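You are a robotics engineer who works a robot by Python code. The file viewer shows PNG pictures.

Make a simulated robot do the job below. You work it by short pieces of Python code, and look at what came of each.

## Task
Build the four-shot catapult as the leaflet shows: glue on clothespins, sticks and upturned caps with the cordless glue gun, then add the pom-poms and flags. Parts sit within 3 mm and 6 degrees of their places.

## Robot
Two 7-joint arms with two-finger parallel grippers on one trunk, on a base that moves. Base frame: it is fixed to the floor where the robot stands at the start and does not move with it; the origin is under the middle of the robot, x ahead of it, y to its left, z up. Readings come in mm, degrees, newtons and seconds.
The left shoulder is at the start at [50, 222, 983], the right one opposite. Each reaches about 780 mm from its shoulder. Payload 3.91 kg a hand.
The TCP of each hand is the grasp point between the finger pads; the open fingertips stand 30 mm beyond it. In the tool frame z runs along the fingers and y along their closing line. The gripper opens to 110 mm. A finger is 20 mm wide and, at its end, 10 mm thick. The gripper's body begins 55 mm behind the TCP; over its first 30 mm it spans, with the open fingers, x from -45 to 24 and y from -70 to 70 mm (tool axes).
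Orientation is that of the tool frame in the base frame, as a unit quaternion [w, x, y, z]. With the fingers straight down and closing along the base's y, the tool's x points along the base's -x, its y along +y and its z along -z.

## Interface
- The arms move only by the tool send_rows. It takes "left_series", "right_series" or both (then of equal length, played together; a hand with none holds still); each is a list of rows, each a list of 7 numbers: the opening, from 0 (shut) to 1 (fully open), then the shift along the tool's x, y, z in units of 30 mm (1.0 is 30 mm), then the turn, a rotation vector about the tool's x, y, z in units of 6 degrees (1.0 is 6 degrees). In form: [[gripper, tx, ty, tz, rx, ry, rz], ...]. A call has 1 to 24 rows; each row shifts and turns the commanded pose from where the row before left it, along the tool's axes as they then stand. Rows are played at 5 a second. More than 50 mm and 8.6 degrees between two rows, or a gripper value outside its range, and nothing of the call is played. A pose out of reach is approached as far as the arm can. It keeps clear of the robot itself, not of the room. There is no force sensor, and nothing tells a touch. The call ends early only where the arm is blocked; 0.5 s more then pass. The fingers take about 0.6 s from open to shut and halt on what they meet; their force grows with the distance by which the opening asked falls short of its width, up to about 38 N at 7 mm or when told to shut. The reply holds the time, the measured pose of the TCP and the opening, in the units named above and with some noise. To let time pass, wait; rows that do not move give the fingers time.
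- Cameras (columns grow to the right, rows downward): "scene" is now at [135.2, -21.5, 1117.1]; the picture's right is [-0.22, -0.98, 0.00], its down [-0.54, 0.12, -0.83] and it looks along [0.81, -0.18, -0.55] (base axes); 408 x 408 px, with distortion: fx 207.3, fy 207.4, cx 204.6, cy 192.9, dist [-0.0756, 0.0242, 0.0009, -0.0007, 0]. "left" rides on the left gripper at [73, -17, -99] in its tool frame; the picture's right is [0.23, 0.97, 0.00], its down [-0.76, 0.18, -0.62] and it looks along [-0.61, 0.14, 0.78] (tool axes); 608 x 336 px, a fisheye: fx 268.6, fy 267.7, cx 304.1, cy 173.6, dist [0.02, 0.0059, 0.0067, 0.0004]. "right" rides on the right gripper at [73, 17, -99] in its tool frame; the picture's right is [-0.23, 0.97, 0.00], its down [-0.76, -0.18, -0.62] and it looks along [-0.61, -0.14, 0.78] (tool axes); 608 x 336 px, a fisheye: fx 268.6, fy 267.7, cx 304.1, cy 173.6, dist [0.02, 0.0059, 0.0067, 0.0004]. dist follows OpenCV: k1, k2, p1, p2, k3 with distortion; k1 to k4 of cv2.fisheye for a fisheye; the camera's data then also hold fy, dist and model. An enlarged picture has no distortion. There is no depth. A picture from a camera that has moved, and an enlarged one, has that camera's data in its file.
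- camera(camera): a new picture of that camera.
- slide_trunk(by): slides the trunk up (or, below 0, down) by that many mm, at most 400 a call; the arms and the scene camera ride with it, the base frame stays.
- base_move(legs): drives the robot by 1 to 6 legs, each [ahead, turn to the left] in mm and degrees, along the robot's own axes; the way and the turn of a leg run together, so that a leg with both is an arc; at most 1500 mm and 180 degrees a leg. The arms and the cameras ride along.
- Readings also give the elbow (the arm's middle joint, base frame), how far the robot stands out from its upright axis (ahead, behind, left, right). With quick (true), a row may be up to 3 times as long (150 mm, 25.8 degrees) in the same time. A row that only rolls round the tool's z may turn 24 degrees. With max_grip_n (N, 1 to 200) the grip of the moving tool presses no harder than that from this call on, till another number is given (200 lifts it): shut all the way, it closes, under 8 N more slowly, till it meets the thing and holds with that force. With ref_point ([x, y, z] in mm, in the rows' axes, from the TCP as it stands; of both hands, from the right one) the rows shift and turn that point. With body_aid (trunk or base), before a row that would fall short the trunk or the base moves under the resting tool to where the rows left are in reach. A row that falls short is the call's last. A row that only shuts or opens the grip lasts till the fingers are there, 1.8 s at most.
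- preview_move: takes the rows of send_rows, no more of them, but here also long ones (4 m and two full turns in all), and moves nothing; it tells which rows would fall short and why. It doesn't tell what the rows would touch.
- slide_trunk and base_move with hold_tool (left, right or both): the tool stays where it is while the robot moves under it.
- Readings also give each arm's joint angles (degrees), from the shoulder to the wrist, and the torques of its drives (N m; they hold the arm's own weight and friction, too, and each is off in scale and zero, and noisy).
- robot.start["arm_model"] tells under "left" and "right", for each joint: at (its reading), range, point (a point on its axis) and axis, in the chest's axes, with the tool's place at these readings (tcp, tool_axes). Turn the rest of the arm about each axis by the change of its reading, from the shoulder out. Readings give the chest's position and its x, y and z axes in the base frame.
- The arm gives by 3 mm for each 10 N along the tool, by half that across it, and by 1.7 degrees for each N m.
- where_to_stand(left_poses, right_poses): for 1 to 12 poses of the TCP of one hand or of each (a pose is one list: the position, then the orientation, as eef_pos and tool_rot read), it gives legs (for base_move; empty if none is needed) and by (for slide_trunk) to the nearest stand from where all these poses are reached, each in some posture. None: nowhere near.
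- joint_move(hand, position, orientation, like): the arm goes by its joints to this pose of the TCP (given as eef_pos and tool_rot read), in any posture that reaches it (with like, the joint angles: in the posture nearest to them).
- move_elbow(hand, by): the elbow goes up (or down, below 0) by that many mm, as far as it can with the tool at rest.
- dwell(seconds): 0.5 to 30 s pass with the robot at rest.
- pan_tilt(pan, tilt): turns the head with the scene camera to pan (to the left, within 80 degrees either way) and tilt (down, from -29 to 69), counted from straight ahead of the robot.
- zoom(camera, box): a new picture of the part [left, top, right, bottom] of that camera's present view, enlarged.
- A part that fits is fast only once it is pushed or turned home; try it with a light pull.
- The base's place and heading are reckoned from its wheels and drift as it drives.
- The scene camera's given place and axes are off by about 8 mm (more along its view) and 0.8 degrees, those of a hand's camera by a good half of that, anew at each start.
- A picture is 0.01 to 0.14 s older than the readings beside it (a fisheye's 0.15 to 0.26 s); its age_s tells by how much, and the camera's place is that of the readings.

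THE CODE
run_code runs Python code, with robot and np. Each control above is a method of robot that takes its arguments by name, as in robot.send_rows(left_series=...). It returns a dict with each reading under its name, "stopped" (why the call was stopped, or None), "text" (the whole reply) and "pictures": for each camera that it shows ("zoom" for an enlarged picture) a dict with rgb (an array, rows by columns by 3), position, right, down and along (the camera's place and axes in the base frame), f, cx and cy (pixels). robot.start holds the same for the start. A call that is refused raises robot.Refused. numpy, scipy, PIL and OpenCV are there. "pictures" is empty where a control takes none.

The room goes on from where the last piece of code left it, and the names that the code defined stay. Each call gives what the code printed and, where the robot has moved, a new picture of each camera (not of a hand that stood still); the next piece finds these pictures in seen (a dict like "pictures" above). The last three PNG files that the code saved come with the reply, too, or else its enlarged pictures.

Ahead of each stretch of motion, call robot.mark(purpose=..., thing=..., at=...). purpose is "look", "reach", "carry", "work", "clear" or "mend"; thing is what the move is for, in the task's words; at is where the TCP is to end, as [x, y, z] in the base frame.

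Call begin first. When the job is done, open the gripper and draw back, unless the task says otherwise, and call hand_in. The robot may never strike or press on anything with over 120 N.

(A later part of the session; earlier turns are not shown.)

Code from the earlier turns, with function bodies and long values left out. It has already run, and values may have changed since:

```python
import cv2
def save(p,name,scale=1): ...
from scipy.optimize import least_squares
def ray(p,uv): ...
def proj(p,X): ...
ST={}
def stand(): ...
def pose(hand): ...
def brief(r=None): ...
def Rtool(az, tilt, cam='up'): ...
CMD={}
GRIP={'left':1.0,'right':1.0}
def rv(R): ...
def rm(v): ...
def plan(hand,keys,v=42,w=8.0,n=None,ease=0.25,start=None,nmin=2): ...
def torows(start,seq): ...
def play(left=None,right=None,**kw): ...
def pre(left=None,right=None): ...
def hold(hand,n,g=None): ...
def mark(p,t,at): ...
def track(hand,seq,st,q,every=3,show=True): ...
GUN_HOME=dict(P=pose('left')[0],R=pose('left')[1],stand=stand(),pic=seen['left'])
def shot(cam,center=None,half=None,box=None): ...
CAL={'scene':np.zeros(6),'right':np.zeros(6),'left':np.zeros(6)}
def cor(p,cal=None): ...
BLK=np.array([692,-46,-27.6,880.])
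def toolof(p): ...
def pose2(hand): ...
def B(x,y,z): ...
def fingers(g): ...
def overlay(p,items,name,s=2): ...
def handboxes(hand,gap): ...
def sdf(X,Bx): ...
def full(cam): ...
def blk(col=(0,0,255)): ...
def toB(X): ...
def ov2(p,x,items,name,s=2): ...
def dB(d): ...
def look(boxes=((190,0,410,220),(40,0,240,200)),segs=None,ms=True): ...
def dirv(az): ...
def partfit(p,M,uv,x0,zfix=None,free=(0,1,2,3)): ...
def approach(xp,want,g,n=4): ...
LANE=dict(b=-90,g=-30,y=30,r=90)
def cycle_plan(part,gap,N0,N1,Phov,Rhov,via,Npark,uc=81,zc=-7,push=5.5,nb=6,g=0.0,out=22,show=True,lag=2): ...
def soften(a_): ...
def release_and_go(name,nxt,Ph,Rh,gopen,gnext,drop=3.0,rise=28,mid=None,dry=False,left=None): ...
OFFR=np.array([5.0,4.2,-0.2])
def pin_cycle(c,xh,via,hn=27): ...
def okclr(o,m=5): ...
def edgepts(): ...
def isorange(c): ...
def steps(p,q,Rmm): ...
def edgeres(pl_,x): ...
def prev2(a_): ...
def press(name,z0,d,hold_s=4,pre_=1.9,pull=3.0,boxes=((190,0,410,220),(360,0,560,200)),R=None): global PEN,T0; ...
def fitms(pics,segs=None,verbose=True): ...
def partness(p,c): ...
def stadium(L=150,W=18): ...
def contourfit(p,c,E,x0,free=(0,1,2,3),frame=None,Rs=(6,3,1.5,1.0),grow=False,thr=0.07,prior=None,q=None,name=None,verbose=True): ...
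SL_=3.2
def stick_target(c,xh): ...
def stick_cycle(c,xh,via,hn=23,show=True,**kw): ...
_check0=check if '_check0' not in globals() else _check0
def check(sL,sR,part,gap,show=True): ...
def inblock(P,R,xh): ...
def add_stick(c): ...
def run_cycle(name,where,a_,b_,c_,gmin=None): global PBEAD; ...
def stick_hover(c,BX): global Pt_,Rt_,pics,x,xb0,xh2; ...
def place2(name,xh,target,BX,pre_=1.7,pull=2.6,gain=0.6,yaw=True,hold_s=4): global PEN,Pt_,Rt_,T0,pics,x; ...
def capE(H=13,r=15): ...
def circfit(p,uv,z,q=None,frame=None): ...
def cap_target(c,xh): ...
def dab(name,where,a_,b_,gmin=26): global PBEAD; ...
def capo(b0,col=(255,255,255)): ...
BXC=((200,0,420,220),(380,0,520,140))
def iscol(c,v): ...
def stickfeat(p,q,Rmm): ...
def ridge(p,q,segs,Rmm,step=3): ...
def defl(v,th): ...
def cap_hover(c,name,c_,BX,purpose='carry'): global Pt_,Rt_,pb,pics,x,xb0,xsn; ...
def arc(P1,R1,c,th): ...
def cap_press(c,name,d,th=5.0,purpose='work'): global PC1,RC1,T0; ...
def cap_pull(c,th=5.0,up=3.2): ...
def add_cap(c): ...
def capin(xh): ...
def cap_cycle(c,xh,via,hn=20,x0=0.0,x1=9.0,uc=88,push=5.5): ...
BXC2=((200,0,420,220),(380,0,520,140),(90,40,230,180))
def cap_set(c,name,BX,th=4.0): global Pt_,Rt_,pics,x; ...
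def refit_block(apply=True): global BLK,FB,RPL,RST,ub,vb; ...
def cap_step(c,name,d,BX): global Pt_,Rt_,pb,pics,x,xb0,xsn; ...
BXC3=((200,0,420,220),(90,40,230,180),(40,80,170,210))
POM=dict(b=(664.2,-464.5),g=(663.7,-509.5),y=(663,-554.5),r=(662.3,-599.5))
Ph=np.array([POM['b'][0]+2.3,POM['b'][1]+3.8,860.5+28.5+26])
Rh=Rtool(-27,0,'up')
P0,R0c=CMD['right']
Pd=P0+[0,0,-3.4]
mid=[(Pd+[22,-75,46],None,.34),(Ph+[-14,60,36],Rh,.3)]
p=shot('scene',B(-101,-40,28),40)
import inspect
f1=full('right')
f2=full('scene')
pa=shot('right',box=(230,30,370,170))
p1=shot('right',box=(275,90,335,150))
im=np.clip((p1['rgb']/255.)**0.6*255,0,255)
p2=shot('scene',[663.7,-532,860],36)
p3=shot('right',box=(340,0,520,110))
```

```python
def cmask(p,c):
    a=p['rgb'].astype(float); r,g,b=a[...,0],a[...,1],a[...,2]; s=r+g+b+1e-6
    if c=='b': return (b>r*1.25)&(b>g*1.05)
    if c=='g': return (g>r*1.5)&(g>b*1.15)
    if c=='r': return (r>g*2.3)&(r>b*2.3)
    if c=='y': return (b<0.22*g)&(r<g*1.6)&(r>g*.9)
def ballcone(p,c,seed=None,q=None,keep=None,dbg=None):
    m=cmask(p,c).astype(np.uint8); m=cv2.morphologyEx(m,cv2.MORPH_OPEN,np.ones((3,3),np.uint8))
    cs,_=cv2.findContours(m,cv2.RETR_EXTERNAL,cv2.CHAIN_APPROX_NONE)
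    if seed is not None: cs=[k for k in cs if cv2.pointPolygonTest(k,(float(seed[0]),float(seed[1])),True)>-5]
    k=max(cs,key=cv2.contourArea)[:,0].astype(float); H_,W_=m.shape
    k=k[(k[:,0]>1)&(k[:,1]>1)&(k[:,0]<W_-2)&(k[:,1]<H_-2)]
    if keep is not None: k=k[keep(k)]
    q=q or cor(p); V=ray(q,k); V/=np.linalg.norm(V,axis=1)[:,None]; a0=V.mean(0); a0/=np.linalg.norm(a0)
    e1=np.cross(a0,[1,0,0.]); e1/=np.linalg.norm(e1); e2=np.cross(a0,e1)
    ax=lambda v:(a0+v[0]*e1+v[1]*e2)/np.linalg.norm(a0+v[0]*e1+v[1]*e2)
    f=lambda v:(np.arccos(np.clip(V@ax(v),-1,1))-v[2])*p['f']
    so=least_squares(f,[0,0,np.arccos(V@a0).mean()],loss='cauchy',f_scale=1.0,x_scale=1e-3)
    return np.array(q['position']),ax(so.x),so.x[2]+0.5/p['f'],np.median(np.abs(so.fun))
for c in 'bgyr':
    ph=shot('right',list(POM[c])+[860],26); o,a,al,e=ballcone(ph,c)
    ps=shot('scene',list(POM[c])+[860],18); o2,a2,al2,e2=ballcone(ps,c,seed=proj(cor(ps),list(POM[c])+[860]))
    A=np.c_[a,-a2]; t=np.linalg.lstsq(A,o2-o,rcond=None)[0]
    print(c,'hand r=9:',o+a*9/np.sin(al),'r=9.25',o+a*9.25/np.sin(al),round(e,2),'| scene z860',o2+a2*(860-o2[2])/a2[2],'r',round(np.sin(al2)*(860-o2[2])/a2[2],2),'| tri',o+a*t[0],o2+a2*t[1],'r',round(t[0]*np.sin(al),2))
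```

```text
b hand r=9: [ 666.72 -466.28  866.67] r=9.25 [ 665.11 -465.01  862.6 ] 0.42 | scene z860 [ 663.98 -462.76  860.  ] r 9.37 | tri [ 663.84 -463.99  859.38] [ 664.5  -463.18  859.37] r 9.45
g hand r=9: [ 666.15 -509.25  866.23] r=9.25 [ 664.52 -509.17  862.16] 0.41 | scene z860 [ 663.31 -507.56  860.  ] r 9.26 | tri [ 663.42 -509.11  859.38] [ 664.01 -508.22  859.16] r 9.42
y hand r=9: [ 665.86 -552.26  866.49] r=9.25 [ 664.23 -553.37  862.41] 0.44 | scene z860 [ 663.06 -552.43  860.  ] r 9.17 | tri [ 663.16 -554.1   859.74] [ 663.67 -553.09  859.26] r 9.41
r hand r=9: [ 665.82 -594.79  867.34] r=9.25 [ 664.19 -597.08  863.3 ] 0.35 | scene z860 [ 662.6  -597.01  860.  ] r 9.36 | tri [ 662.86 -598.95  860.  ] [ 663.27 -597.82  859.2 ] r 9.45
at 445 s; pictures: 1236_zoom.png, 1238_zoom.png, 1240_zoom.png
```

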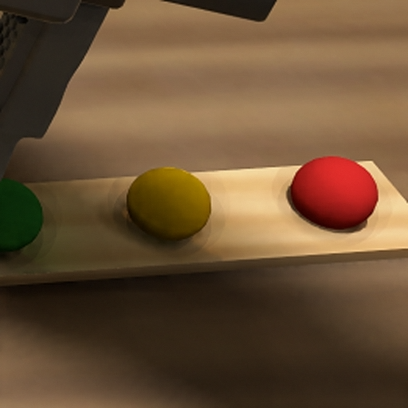

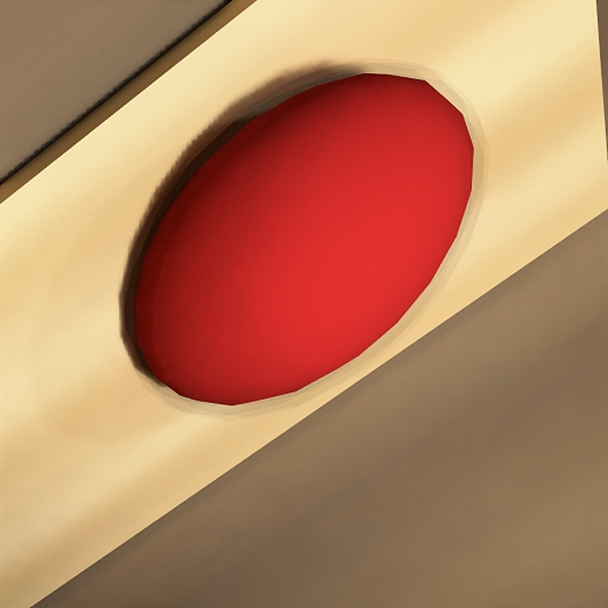

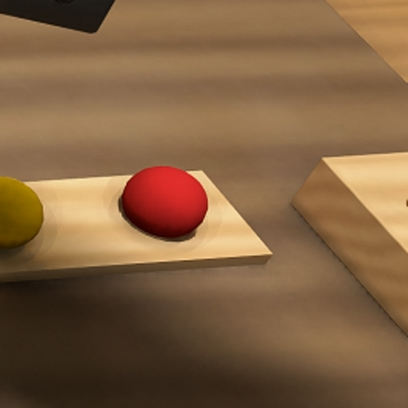

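```python
POM3={'b':np.array([663.8,-464.0,859.4]),'g':np.array([663.4,-509.1,859.4]),'y':np.array([663.2,-554.1,859.4]),'r':np.array([662.9,-599.0,859.4])}
print(LANE, CMD['right'][0], pose2('right')[0], GRIP)
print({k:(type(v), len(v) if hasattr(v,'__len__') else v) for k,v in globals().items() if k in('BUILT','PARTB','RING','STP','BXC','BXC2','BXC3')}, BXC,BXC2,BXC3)
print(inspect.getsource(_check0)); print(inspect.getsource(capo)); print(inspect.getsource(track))
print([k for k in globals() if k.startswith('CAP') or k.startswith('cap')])
```

```text
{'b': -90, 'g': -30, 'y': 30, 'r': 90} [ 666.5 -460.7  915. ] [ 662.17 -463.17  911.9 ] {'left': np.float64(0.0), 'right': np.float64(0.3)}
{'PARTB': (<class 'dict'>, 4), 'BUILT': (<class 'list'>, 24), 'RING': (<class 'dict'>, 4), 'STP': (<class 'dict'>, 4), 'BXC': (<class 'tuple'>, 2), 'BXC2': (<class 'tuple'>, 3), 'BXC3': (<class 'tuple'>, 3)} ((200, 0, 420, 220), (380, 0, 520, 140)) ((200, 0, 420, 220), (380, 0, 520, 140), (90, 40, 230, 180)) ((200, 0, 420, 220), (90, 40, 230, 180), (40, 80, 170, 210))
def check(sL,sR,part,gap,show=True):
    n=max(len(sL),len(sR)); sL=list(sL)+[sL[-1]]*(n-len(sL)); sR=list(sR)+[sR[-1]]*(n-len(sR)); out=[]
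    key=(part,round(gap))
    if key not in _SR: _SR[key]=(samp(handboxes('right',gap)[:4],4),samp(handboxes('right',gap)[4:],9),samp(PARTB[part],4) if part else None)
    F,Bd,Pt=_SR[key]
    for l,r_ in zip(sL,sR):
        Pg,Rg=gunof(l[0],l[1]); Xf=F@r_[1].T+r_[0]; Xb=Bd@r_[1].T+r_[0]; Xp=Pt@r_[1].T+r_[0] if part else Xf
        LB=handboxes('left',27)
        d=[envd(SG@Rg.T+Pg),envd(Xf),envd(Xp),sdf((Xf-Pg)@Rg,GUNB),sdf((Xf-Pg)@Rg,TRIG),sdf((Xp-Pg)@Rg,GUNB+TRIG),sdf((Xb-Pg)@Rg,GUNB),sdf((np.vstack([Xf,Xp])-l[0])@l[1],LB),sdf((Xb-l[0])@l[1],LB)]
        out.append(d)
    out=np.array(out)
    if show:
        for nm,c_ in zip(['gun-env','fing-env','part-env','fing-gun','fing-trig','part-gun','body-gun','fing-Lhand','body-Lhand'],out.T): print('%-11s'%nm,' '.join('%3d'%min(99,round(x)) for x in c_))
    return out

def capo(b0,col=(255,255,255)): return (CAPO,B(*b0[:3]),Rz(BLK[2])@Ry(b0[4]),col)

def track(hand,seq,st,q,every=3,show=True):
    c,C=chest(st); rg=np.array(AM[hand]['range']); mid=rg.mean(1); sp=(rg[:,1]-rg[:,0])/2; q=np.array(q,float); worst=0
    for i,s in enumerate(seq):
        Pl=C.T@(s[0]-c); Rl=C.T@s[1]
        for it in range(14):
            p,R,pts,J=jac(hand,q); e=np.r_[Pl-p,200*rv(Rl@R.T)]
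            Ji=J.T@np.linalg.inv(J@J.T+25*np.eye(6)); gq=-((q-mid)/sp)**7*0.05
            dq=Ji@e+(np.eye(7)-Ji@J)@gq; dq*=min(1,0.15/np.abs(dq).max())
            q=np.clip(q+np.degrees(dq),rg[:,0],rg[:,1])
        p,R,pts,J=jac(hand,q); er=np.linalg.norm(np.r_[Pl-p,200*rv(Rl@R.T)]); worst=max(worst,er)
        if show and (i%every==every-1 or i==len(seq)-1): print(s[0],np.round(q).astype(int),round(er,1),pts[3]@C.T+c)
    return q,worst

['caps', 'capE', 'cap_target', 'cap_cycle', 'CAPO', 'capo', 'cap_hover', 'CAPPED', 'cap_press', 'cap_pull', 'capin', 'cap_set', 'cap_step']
at 445 s; pictures: none, as the robot has not moved
```

```python
RB=9.45
def ballhand(c,guess=None,half=24,keep=None):
    ph=shot('right',POM3[c] if guess is None else guess,half); o,a,al,e=ballcone(ph,c,keep=keep); X=o+a*RB/np.sin(al)
    P,R=toolof(ph); F=R@np.diag([1,-1,-1.]); x=(X-P)@F; print(c,'ball world',X,'in hand',x,'mad',round(e,2)); return x,ph
xb,ph=ballhand('b')
CAPXY={'r':(-101,90),'y':(-101,31.5),'g':(-100,-30),'b':(-101,-90)}
RP=Rtool(BLK[2],0,'up')
def pom_carry(c,start,above=7.0,dx=1.0):
    P0,R0c,g=start; T=B(CAPXY[c][0]+dx,CAPXY[c][1],33+0.8+30+above)+dB(OFFR); d=T-P0; dR=rv(RP@R0c.T); zt=T[2]+32
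    keys=[(P0+[0,0,22],R0c,g),(np.r_[(P0+.22*d)[:2],zt-12],rm(.25*dR)@R0c,g),(np.r_[(P0+.8*d)[:2],zt],rm(.9*dR)@R0c,g),(np.r_[(P0+.985*d)[:2],T[2]+12],RP,g),(T,RP,g)]
    return plan('right',keys,start=start),T
sd=approach(np.r_[xb,0],(0,0,-27.3,0),0.27,n=4)
cl=[(sd[-1][0],sd[-1][1],0.145)]
sc,T=pom_carry('b',cl[-1]); print(sd[-1][0],T,len(sc))
o=check(hold('left',1),sc,None,17); q,w=track('right',sd+sc,stand(),ST['right_joint angles'],every=4)
pre(right=sd+cl+sc)
```

```text
b ball world [ 663.84 -463.99  859.37] in hand [  1.76  -0.09 -52.53] mad 0.44
[ 668.03 -461.58  889.77] [561.75 -80.2  950.47] 13
gun-env      74  74  74  74  74  74  74  74  74  74  74  74  74
fing-env     31  54  82  98  99  99  99  92  75  48  29  18   6
part-env     31  54  82  98  99  99  99  92  75  48  29  18   6
fing-gun     99  99  99  99  99  99  99  99  99  99  99  85  80
fing-trig    99  99  99  99  99  99  99  99  99  99  99  99  99
part-gun     99  99  99  99  99  99  99  99  99  99  99  85  80
body-gun     99  99  99  99  99  99  99  99  99  94  63  49  45
fing-Lhand   99  99  99  99  99  99  99  99  99  99  99  99  99
body-Lhand   99  99  99  99  99  99  99  99  99  99  92  77  73
[ 668.03 -461.58  889.77] [  91  109 -105  117  -97   78   68] 0.0 [ 442.75 -630.48 1143.64]
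[ 645.98 -382.44  969.72] [ 89 102 -87 128 -89  91  85] 0.0 [ 478.02 -617.17 1152.51]
[ 602.82 -227.58  981.29] [ 90  71 -85 132 -87  93 121] 0.0 [ 599.77 -515.68 1152.55]
[563.17 -85.28 961.82] [ 94  39 -94 119 -88  87 139] 0.0 [ 652.4  -359.57 1164.57]
[561.75 -80.2  950.47] [ 93  38 -96 118 -89  86 140] 0.0 [ 652.73 -353.34 1162.26]
right 18 rows: every row is in reach
at 445 s; pictures: scene, 1243_zoom.png
```

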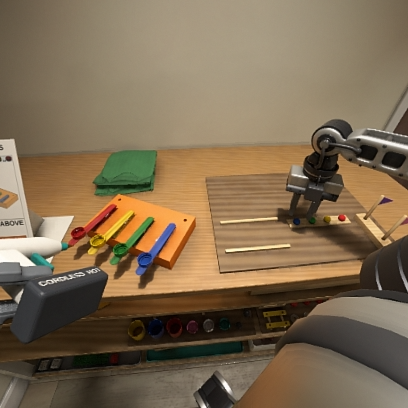

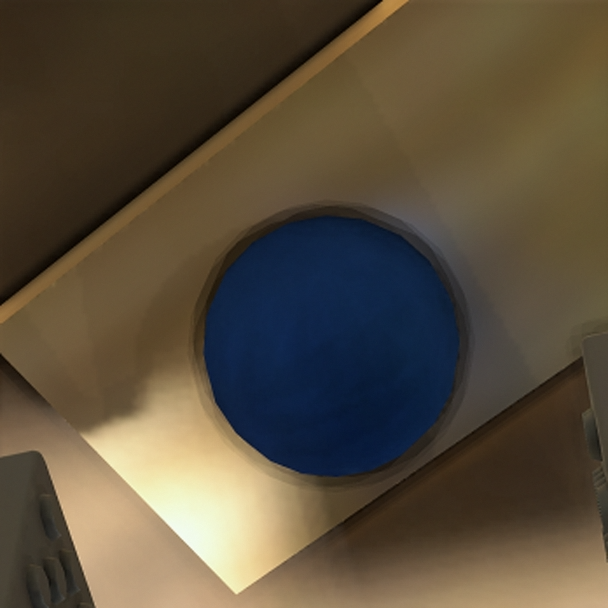

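```python
NM={'b':'blue','g':'green','y':'yellow','r':'red'}
mark('reach','blue pom-pom',sd[-1][0]-dB(OFFR)); play(right=sd); play(right=cl)
gp=ST['right_finger_gap']; print(gp)
xb,ph=ballhand('b'); save(ph,'a.png')
if 16.6<gp<20:
    mark('carry','blue pom-pom',T-dB(OFFR)); play(right=sc)
    pics,x,P,R=look(BXC3); xb,ph=ballhand('b',guess=pose('right')[0]+[0,0,-27]); print('ball in block',inblock(P,R,np.r_[xb,0]))
    ov2(pics[0],x,[capo([-101,-90,21.5,0,0])],'b.png',1.5)
    save(shot('scene',B(-101,-90,40),22),'c.png',2)
```

```text
right t 446.5 at [ 665.5 -465.4  888.6] err [-2.53 -3.82 -1.17] rot err [-0.2 -0.2 -0.1] gap 29.5 q [102.0, 110.4, -113.3, 115.8, -99.1, 81.0, 66.4] elb [433.5, -630.2, 1126.4]
right t 447.1 at [ 666.4 -465.4  888.3] err [-1.63 -3.82 -1.47] rot err [-0.2 -0.2 -0.1] gap 17.9 q [102.0, 110.5, -113.2, 115.9, -99.1, 81.1, 66.4] elb [432.8, -630.4, 1125.6]
17.9
b ball world [ 664.84 -465.56  860.39] in hand [ -1.05  -0.27 -28.44] mad 0.66
right t 450.6 at [560.4 -83.8 950. ] err [-1.35 -3.6  -0.47] rot err [-0.2 -0.2  0.2] gap 17.9 q [100.5, 37.5, -104.5, 118.3, -86.4, 79.1, 138.8] elb [643.3, -356.0, 1193.5]
fit 166 [-5.19  2.22  0.55 -1.09 -1.32 -0.49]
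TCP in block [-100.3   -91.35   69.99] rot [-0.13 -0.56  0.28] cmd [-95.  -85.8  70.6]
b ball world [580.15 -99.91 957.7 ] in hand [25.94 -4.12  7.67] mad 29.28
ball in block [-74.42 -95.32  77.92   0.28  -0.56  -0.13]
at 451 s; pictures: scene, right, a.png, b.png, c.png
```

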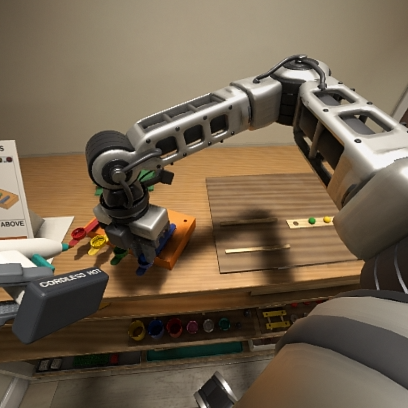

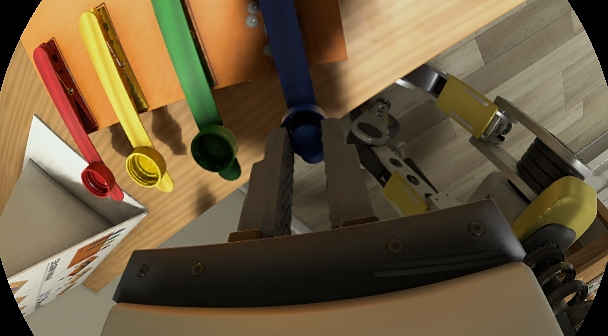

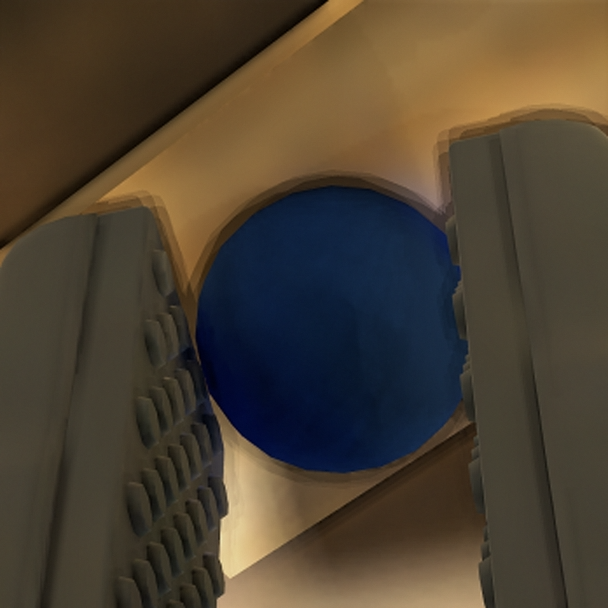

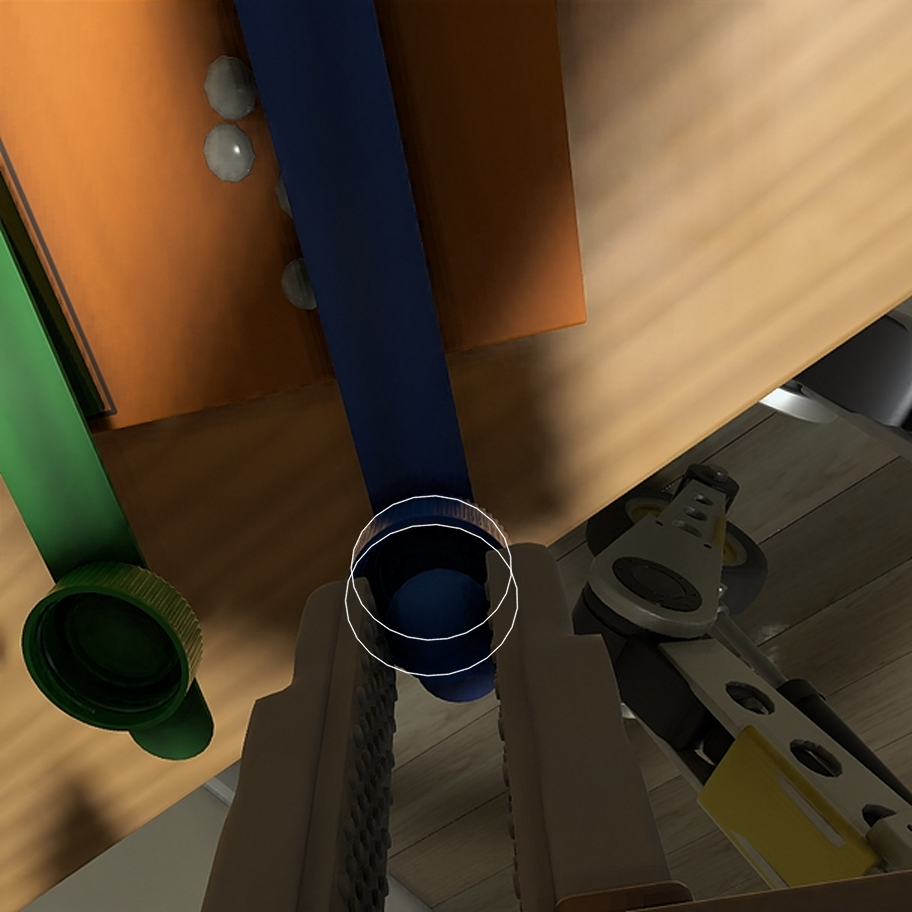

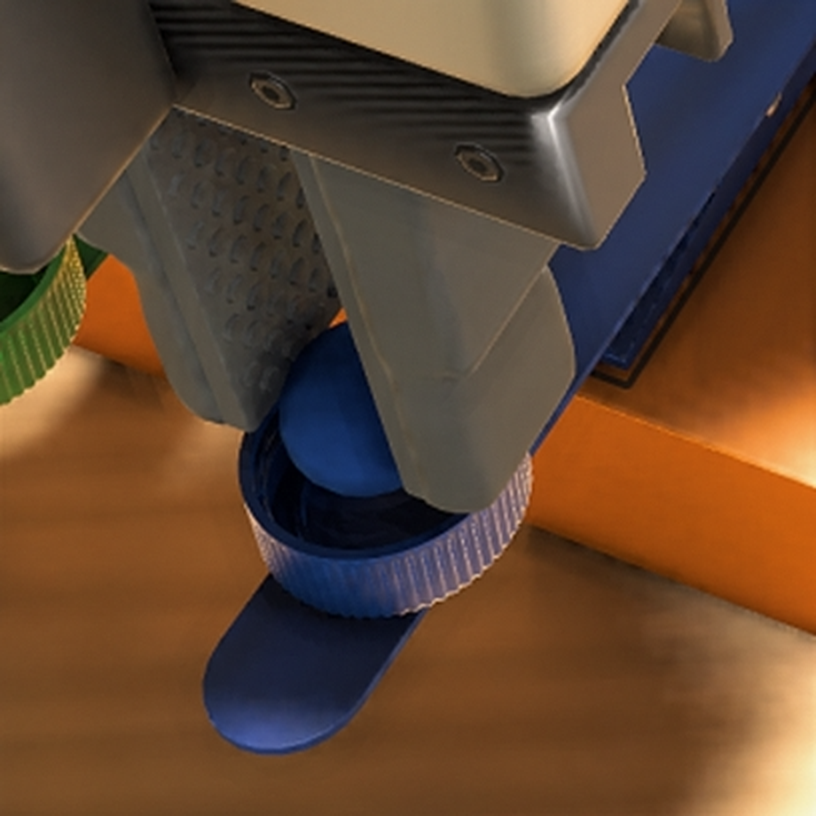

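```python
OFFP=np.array([3.3,2.9,2.3])
def to_ball(c,yaw,start,g=0.27):
    P0,R0c,g0=start; G=POM3[c]+[0,0,27.3]+OFFP; Rg=Rtool(yaw,0,'up'); d=G-P0; dR=rv(Rg@R0c.T)
    keys=[(P0+[0,0,18],R0c,g0),(np.r_[(P0+.2*d)[:2],P0[2]+42],rm(.15*dR)@R0c,g),(np.r_[(P0+.8*d)[:2],972],rm(.9*dR)@R0c,g),(np.r_[(P0+.985*d)[:2],G[2]+36],Rg,g),(G+[0,0,14],Rg,g),(G,Rg,g)]
    return plan('right',keys,start=start),G
P0,R0c=CMD['right']; Pl=P0+dB([0.7,0.4,-5.3])
low=plan('right',[(Pl,R0c,0.145)],n=2); rel=[(Pl,R0c,0.2),(Pl,R0c,0.24),(Pl,R0c,0.24)]
sg,G=to_ball('g',-27,rel[-1]); o=check(hold('left',1),sg,None,30,show=False); print(np.round(o[:,1]),o[:,3:].min()); pre(right=low+rel+sg)
mark('carry','blue pom-pom',Pl-dB(OFFR)); play(right=low)
mark('clear','blue pom-pom',Pl-dB(OFFR)); play(right=rel)
save(shot('scene',B(-101,-90,40),22),'a.png',2); print(ST['right_finger_gap'])
mark('reach','green pom-pom',G-OFFP); play(right=sg)
xb,ph=ballhand('g'); save(ph,'b.png'); save(shot('scene',B(-101,-60,30),30),'c.png',2)
```

```text
[ 14.  28.  41.  65.  86. 103. 112. 109. 106. 103.  97.  80.  54.  28.  17.] 45.58843360113181
right 20 rows: every row is in reach
right t 451.3 at [560.6 -83.9 944. ] err [-1.95 -3.73 -1.17] rot err [-0.2 -0.2  0.4] gap 17.9 q [99.8, 37.5, -105.0, 118.0, -87.2, 78.5, 138.6] elb [645.8, -355.7, 1193.2]
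right t 452.3 at [560.9 -83.8 943.9] err [-1.65 -3.63 -1.27] rot err [-0.  -0.1 -0.1] gap 26.9 q [99.8, 37.5, -105.0, 117.9, -87.3, 78.5, 139.0] elb [645.8, -355.7, 1193.2]
26.9
right t 455.7 at [ 663.6 -510.1  887.5] err [-3.1 -3.9 -1.5] rot err [-0.2  0.2  0. ] gap 29.7 q [105.7, 116.0, -114.4, 111.6, -100.2, 83.2, 57.1] elb [408.5, -633.8, 1117.0]
g ball world [ 663.22 -508.83  856.93] in hand [ -0.75  -0.32 -31.1 ] mad 0.41
at 456 s; pictures: scene, right, a.png, b.png, c.png
```

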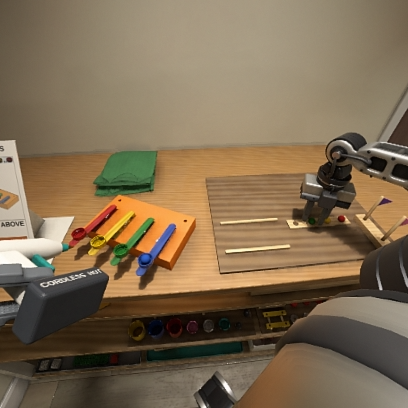

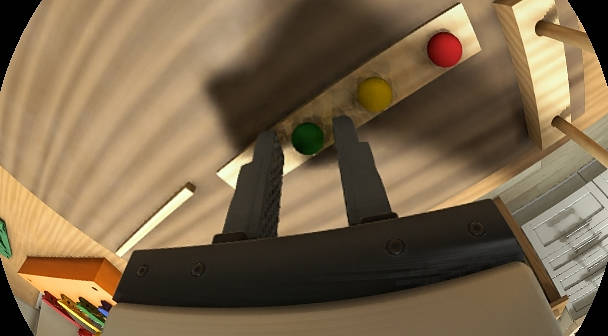

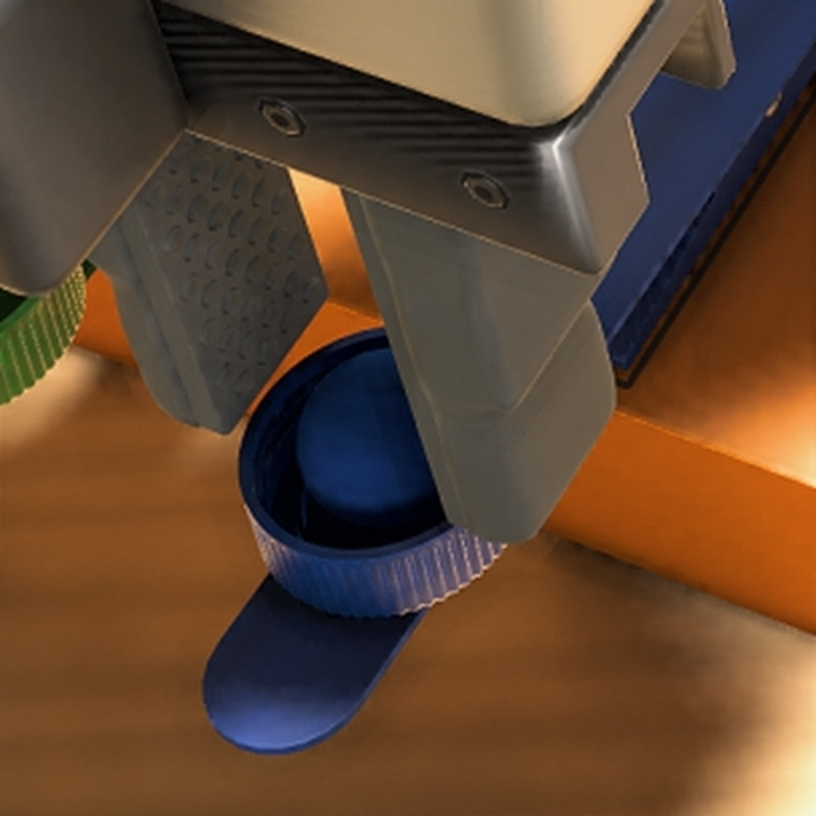

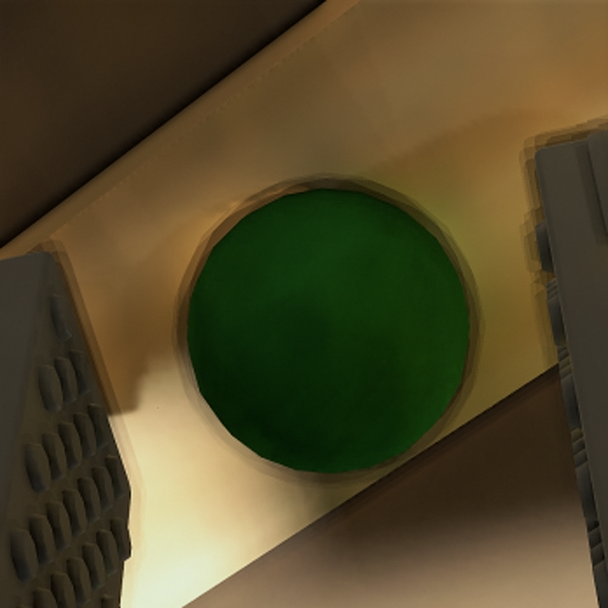

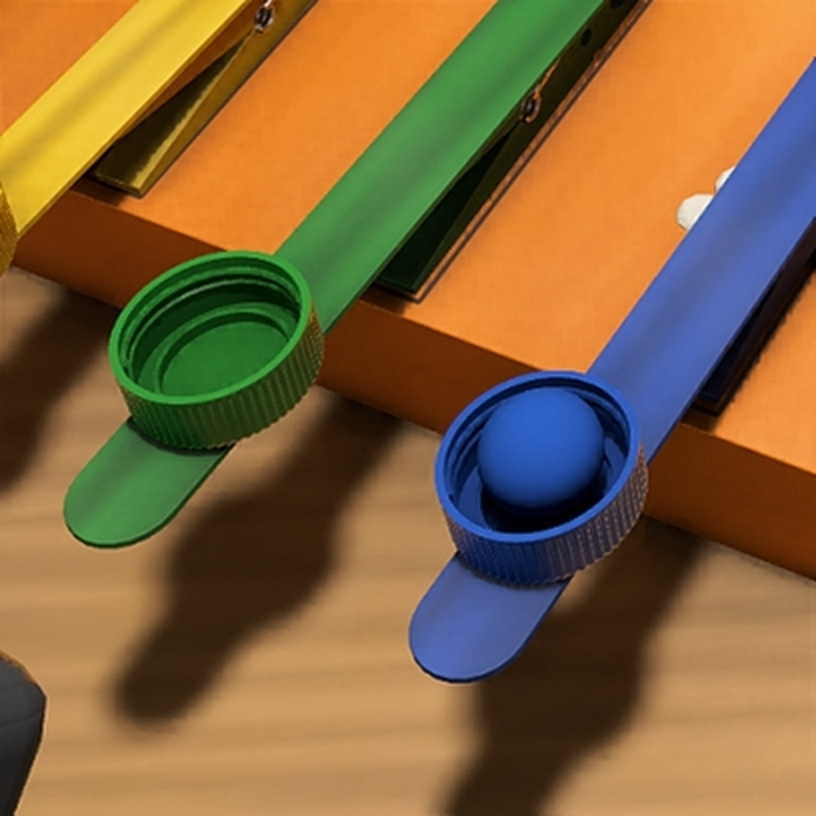

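```python
Ps=np.array([pose2('right')[0] for i in range(6)]); print(Ps.mean(0),Ps.std(0))
for hf in (20,24,34): ballhand('g',half=hf)
for c in 'yr': ballhand(c,half=30)
ps=shot('scene',POM3['g']+[0,0,8],16); overlay(ps,[(fingers(29.7),Ps.mean(0),CMD['right'][1],(255,255,255))],'a.png',2)
```

```text
[ 664.08 -508.86  888.03] [0. 0. 0.]
g ball world [ 663.21 -508.83  856.91] in hand [ -0.76  -0.32 -31.12] mad 0.38
g ball world [ 663.21 -508.82  856.91] in hand [ -0.76  -0.32 -31.12] mad 0.39
g ball world [ 663.2  -508.82  856.89] in hand [ -0.78  -0.32 -31.15] mad 0.39
y ball world [ 662.86 -554.15  857.03] in hand [ 19.44 -40.9  -31.03] mad 0.53
r ball world [ 662.89 -599.18  857.89] in hand [ 39.84 -81.05 -30.2 ] mad 0.42
at 456 s; pictures: a.png
```

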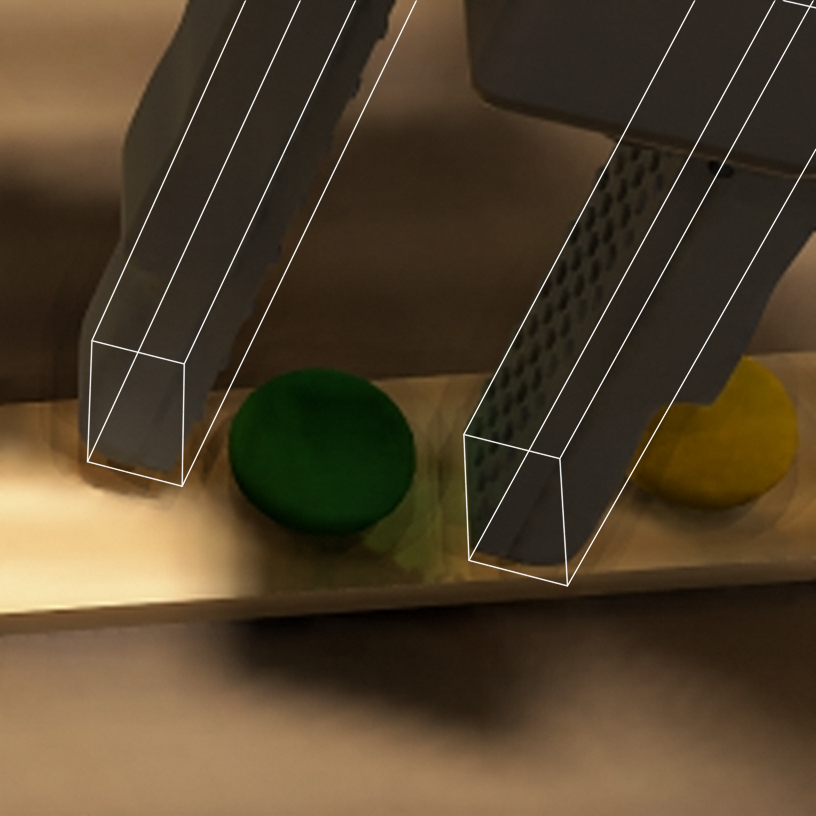

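```python
def pom_pick_place(c,dz,dxy=(0,0),above=1.5):
    P0,R0c=CMD['right']; F=R0c@np.diag([1,-1,-1.]); P1=P0+F@np.r_[dxy,dz]
    cl=[(P1,R0c,0.23),(P1,R0c,0.145),(P1,R0c,0.145),(P1,R0c,0.145)] if abs(dz)>0.7 else [(P0,R0c,0.145)]
    sc,T=pom_carry(c,cl[-1],above=above,dx=1.7); sc=sc[:-1]+[(T+[0,0,2.5],RP,.145),(T,RP,.145)] if sc[-2][0][2]-T[2]>6 else sc
    o=check(hold('left',1),sc,None,17,show=False); print(np.round(o[:,1]),o[:,3:].min())
    t=robot.preview_move(right_series=torows(CMD['right'],cl+sc))['text']; print(t)
    if 'every row' not in t or o[:,3:].min()<8: print('NOT RUN'); return
    mark('reach',NM[c]+' pom-pom',P1-OFFP); play(right=cl); gp=ST['right_finger_gap']
    xb,ph=ballhand(c); save(ph,'a.png')
    if not 16.9<gp<20: print('gap odd',gp); return
    mark('carry',NM[c]+' pom-pom',T-dB(OFFR)); play(right=sc)
    pics,x,P,R=look({'b':BXC3,'g':BXC2,'y':BXC2,'r':BXC}[c]); print('ball in block',inblock(P,R,np.r_[xb,0]))
    ov2(pics[0],x,[capo([CAPXY[c][0],CAPXY[c][1],21.5,0,0])],'b.png',1.5)
    save(shot('scene',B(-101,LANE[c],40),22),'c.png',2)
pom_pick_place('g',-2.4)
```

```text
[ 27.  47.  70.  87.  94.  97.  99. 101.  90.  73.  56.  47.  34.  21.  11.   3.   1.] 23.170898107097578
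every row is in reach
right t 456.6 at [ 664.1 -510.2  886.6] err [-2.6 -4.   0. ] rot err [-0.2  0.1  0. ] gap 17.7 q [105.6, 116.0, -114.5, 111.6, -100.3, 82.9, 57.2] elb [410.6, -637.2, 1117.2]
g ball world [ 664.85 -510.95  860.6 ] in hand [ -0.66  -0.34 -25.63] mad 0.89
right t 460.6 at [587.6 -31.5 944.9] err [-3.19 -3.83 -0.07] rot err [-0.1  0.1  0.4] gap 17.7 q [99.0, 28.9, -104.5, 103.2, -84.5, 78.5, 132.3] elb [642.2, -309.6, 1189.6]
fit 171 [-5.12  1.99  1.07 -0.71 -0.92 -0.33]
TCP in block [-98.1  -30.65  64.23] rot [-0.09 -0.49  0.25] cmd [-93.3 -25.8  65.1]
ball in block [-98.53 -31.04  38.59   0.25  -0.49  -0.09]
at 461 s; pictures: scene, right, a.png, b.png, c.png
```

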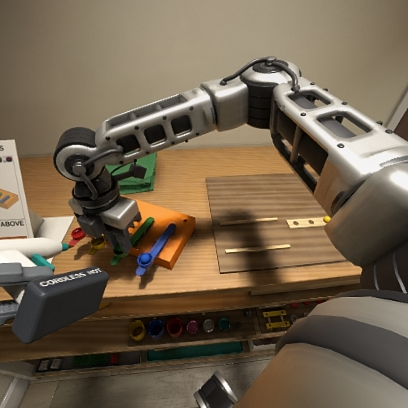

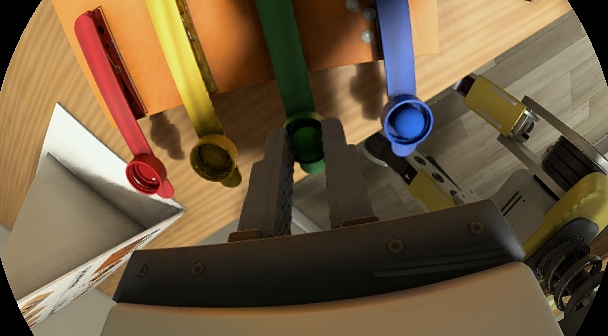

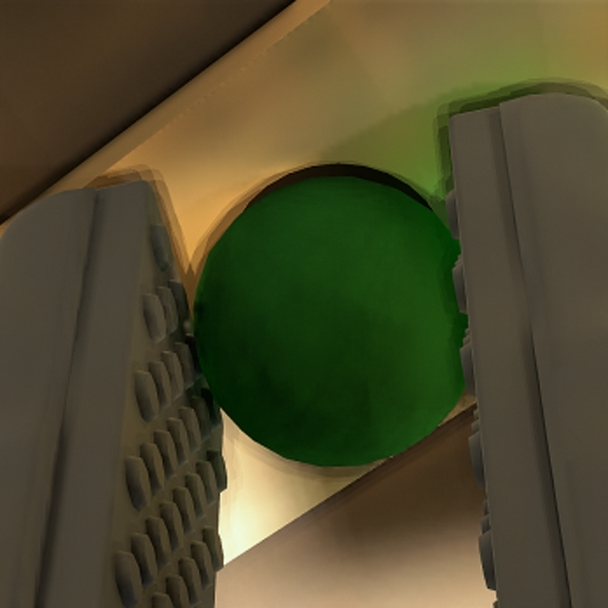

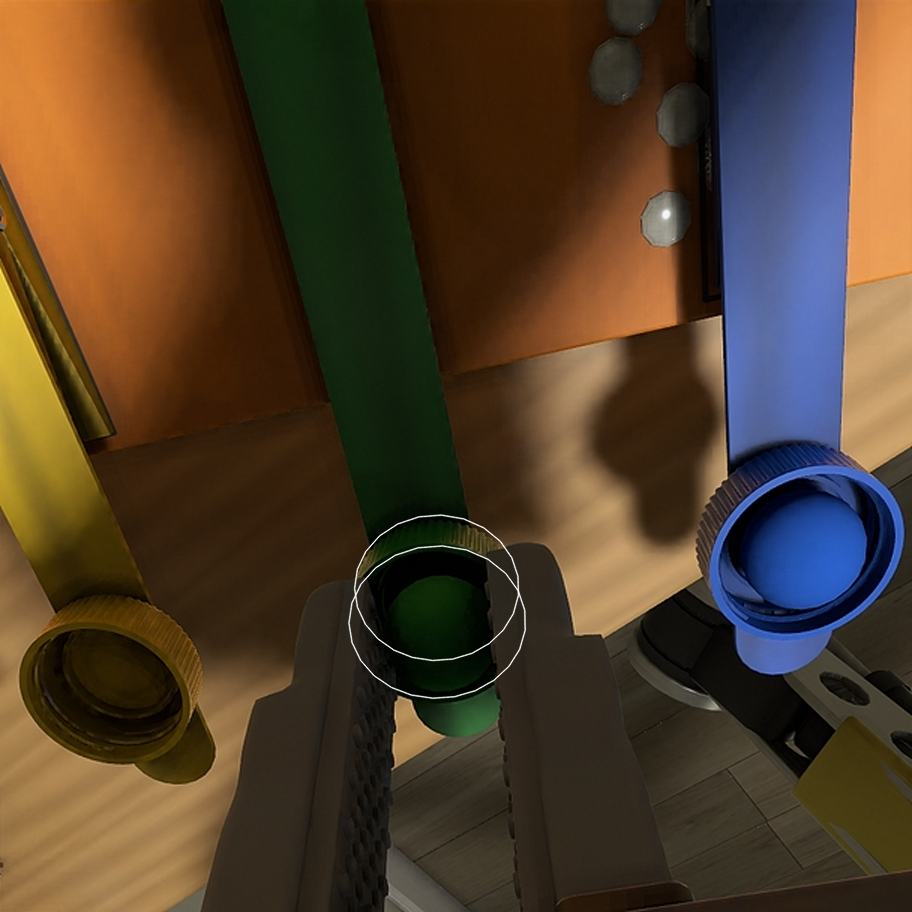

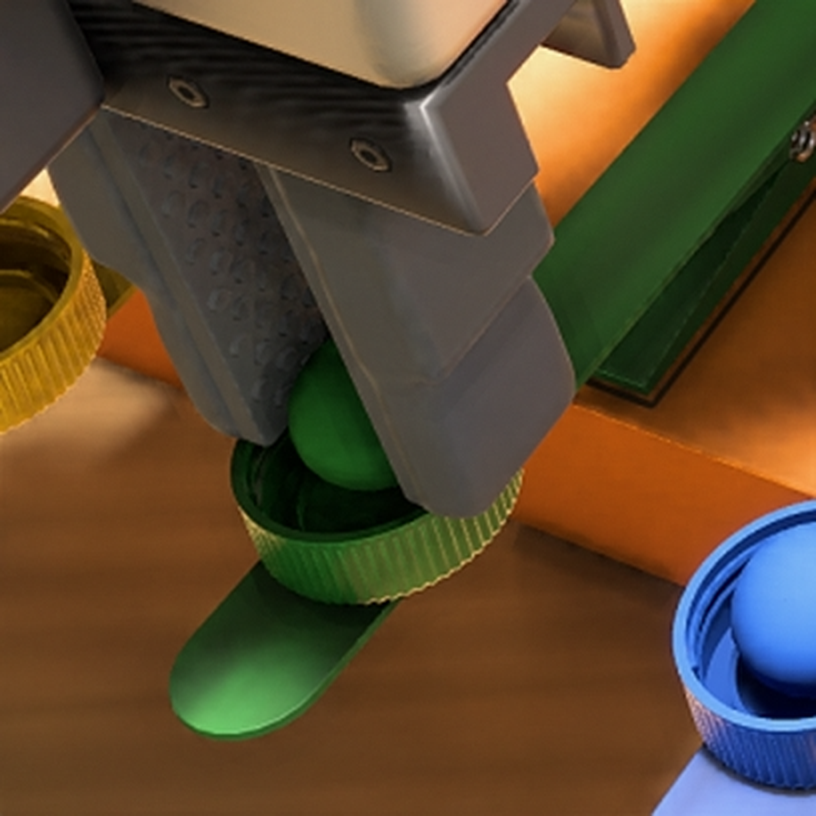

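```python
print(handboxes('right',30))
FLAGP=np.vstack([np.linspace([647,-660,866],[647,-660,952],20),np.linspace([576,-659,866],[576,-659,952],20),np.linspace([647,-660,940],[647,-710,940],8),np.linspace([576,-659,940],[576,-710,940],8)])
def flagclr(s,gap=30): return np.array([sdf((FLAGP-(x[0]-[3,3,1]))@x[1],handboxes('right',gap))-4 for x in s])
OFFP=np.array([3.0,3.7,1.3])
def pom_release_next(c,nxt,yaw,dz=-0.8,d=(0,0)):
    P0,R0c=CMD['right']; Pl=P0+dB([d[0],d[1],dz]); rel=[(Pl,R0c,0.145),(Pl,R0c,0.2),(Pl,R0c,0.24),(Pl,R0c,0.24)]
    sg,G=to_ball(nxt,yaw,rel[-1]); o=check(hold('left',1),sg,None,30,show=False); fc=flagclr(sg); print(np.round(o[:,1]),o[:,3:].min(),'flags',np.round(fc))
    q,w=track('right',sg,stand(),ST['right_joint angles'],show=False); print(np.round(q),w)
    t=robot.preview_move(right_series=torows(CMD['right'],rel+sg))['text']; print(t)
    if 'every row' not in t or o[:,3:].min()<8 or fc.min()<12: print('NOT RUN'); return
    mark('clear',NM[c]+' pom-pom',Pl-dB(OFFR)); play(right=rel)
    save(shot('scene',B(-101,LANE[c],40),22),'a.png',2)
    mark('reach',NM[nxt]+' pom-pom',G-OFFP); play(right=sg)
    xb,ph=ballhand(nxt); save(ph,'b.png'); save(shot('scene',B(-101,LANE[c]-20,30),34),'c.png',2); return xb
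xb=pom_release_next('g','y',-45)
```

```text
[((-10, 15.0, 10), (10, 26.0, 30)), ((-10, 15.0, -55), (10, 31.0, 10)), ((-10, -26.0, 10), (10, -15.0, 30)), ((-10, -31.0, -55), (10, -15.0, 10)), ((-24, -70, -102), (24, 70, -55)), ((-47, -22, -112), (-24, 22, -60)), ((-44, -44, -230), (44, 44, -102)), ((62, 1, -128), (100, 33, -92)), ((40, 7, -150), (80, 27, -112))]
[ 13.  25.  36.  51.  57.  69.  86. 103. 110. 108. 106. 103. 100.  91.  74.  51.  27.  16.] 28.241727414352876 flags [554. 550. 517. 472. 436. 401. 365. 329. 294. 260. 226. 193. 161. 125.  85.  53.  39.  39.]
[  83.  117. -101.  107.  -92.   73.   68.] 0.002167737893339461
every row is in reach
right t 461.6 at [587.8 -31.7 943.7] err [-2.99 -4.03 -0.47] rot err [ 0.   0.  -0.2] gap 26.9 q [98.9, 28.8, -104.6, 103.1, -84.5, 78.4, 132.8] elb [644.0, -309.0, 1190.6]
right t 465.6 at [ 662.9 -554.1  889. ] err [-3.3 -3.7  1. ] rot err [-0.1  0.1 -0. ] gap 28.9 q [109.9, 120.6, -113.6, 106.4, -101.4, 87.1, 65.7] elb [389.1, -636.7, 1096.4]
y ball world [ 663.89 -554.55  856.97] in hand [  0.76  -0.6  -31.13] mad 1.54
at 466 s; pictures: scene, right, a.png, b.png, c.png
```

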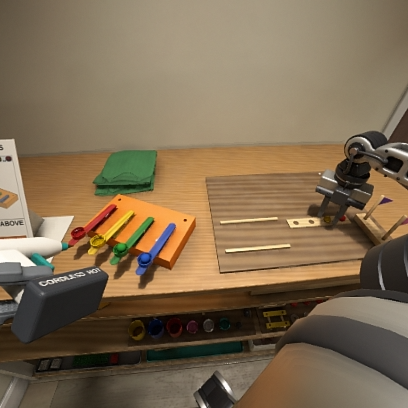

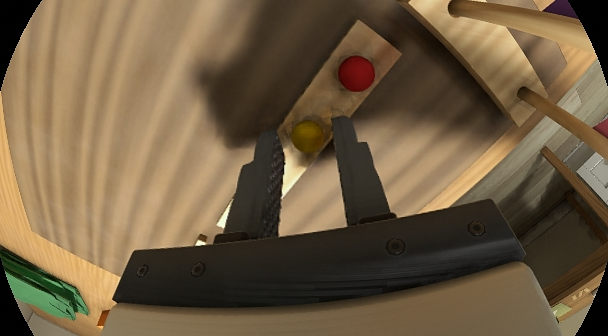

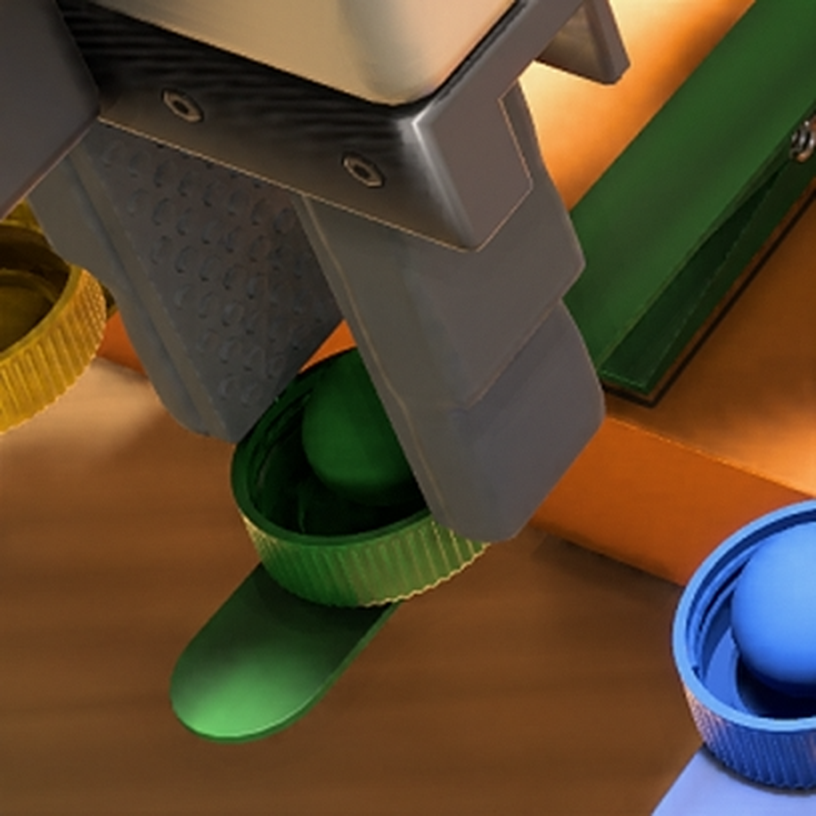

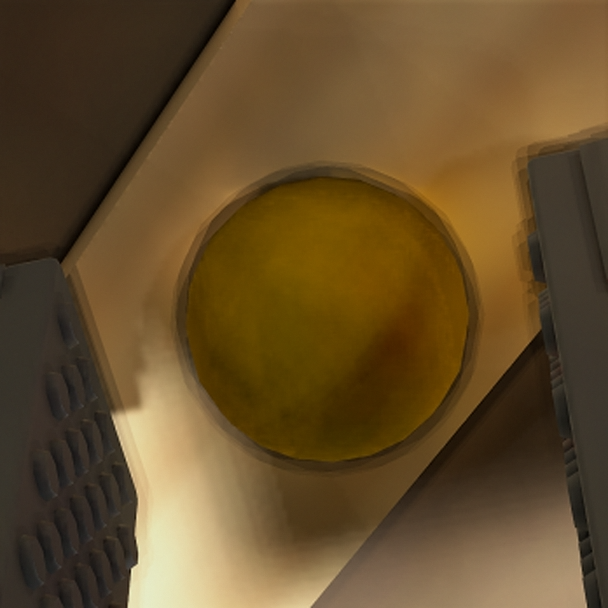

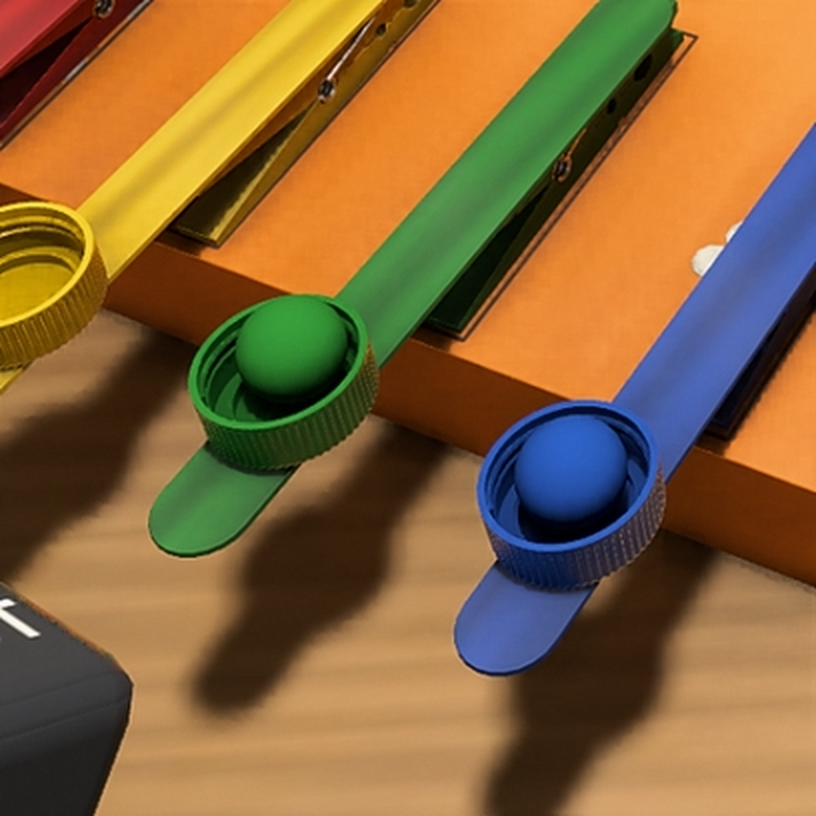

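```python
pg=shot('scene',B(-100,-30,31),12); pb=shot('scene',B(-101,-90,31),12); print(SL_)
save(pg,'a.png',2); save(pb,'b.png',2)
fl=[full('right'),shot('right',box=(400,0,608,200)),shot('right',box=(420,0,500,50)),shot('right',box=(495,65,565,125))]; FLV1=fl; save(fl[1],'c.png',1.5)
```

```text
3.2
at 466 s; pictures: a.png, b.png, c.png
```

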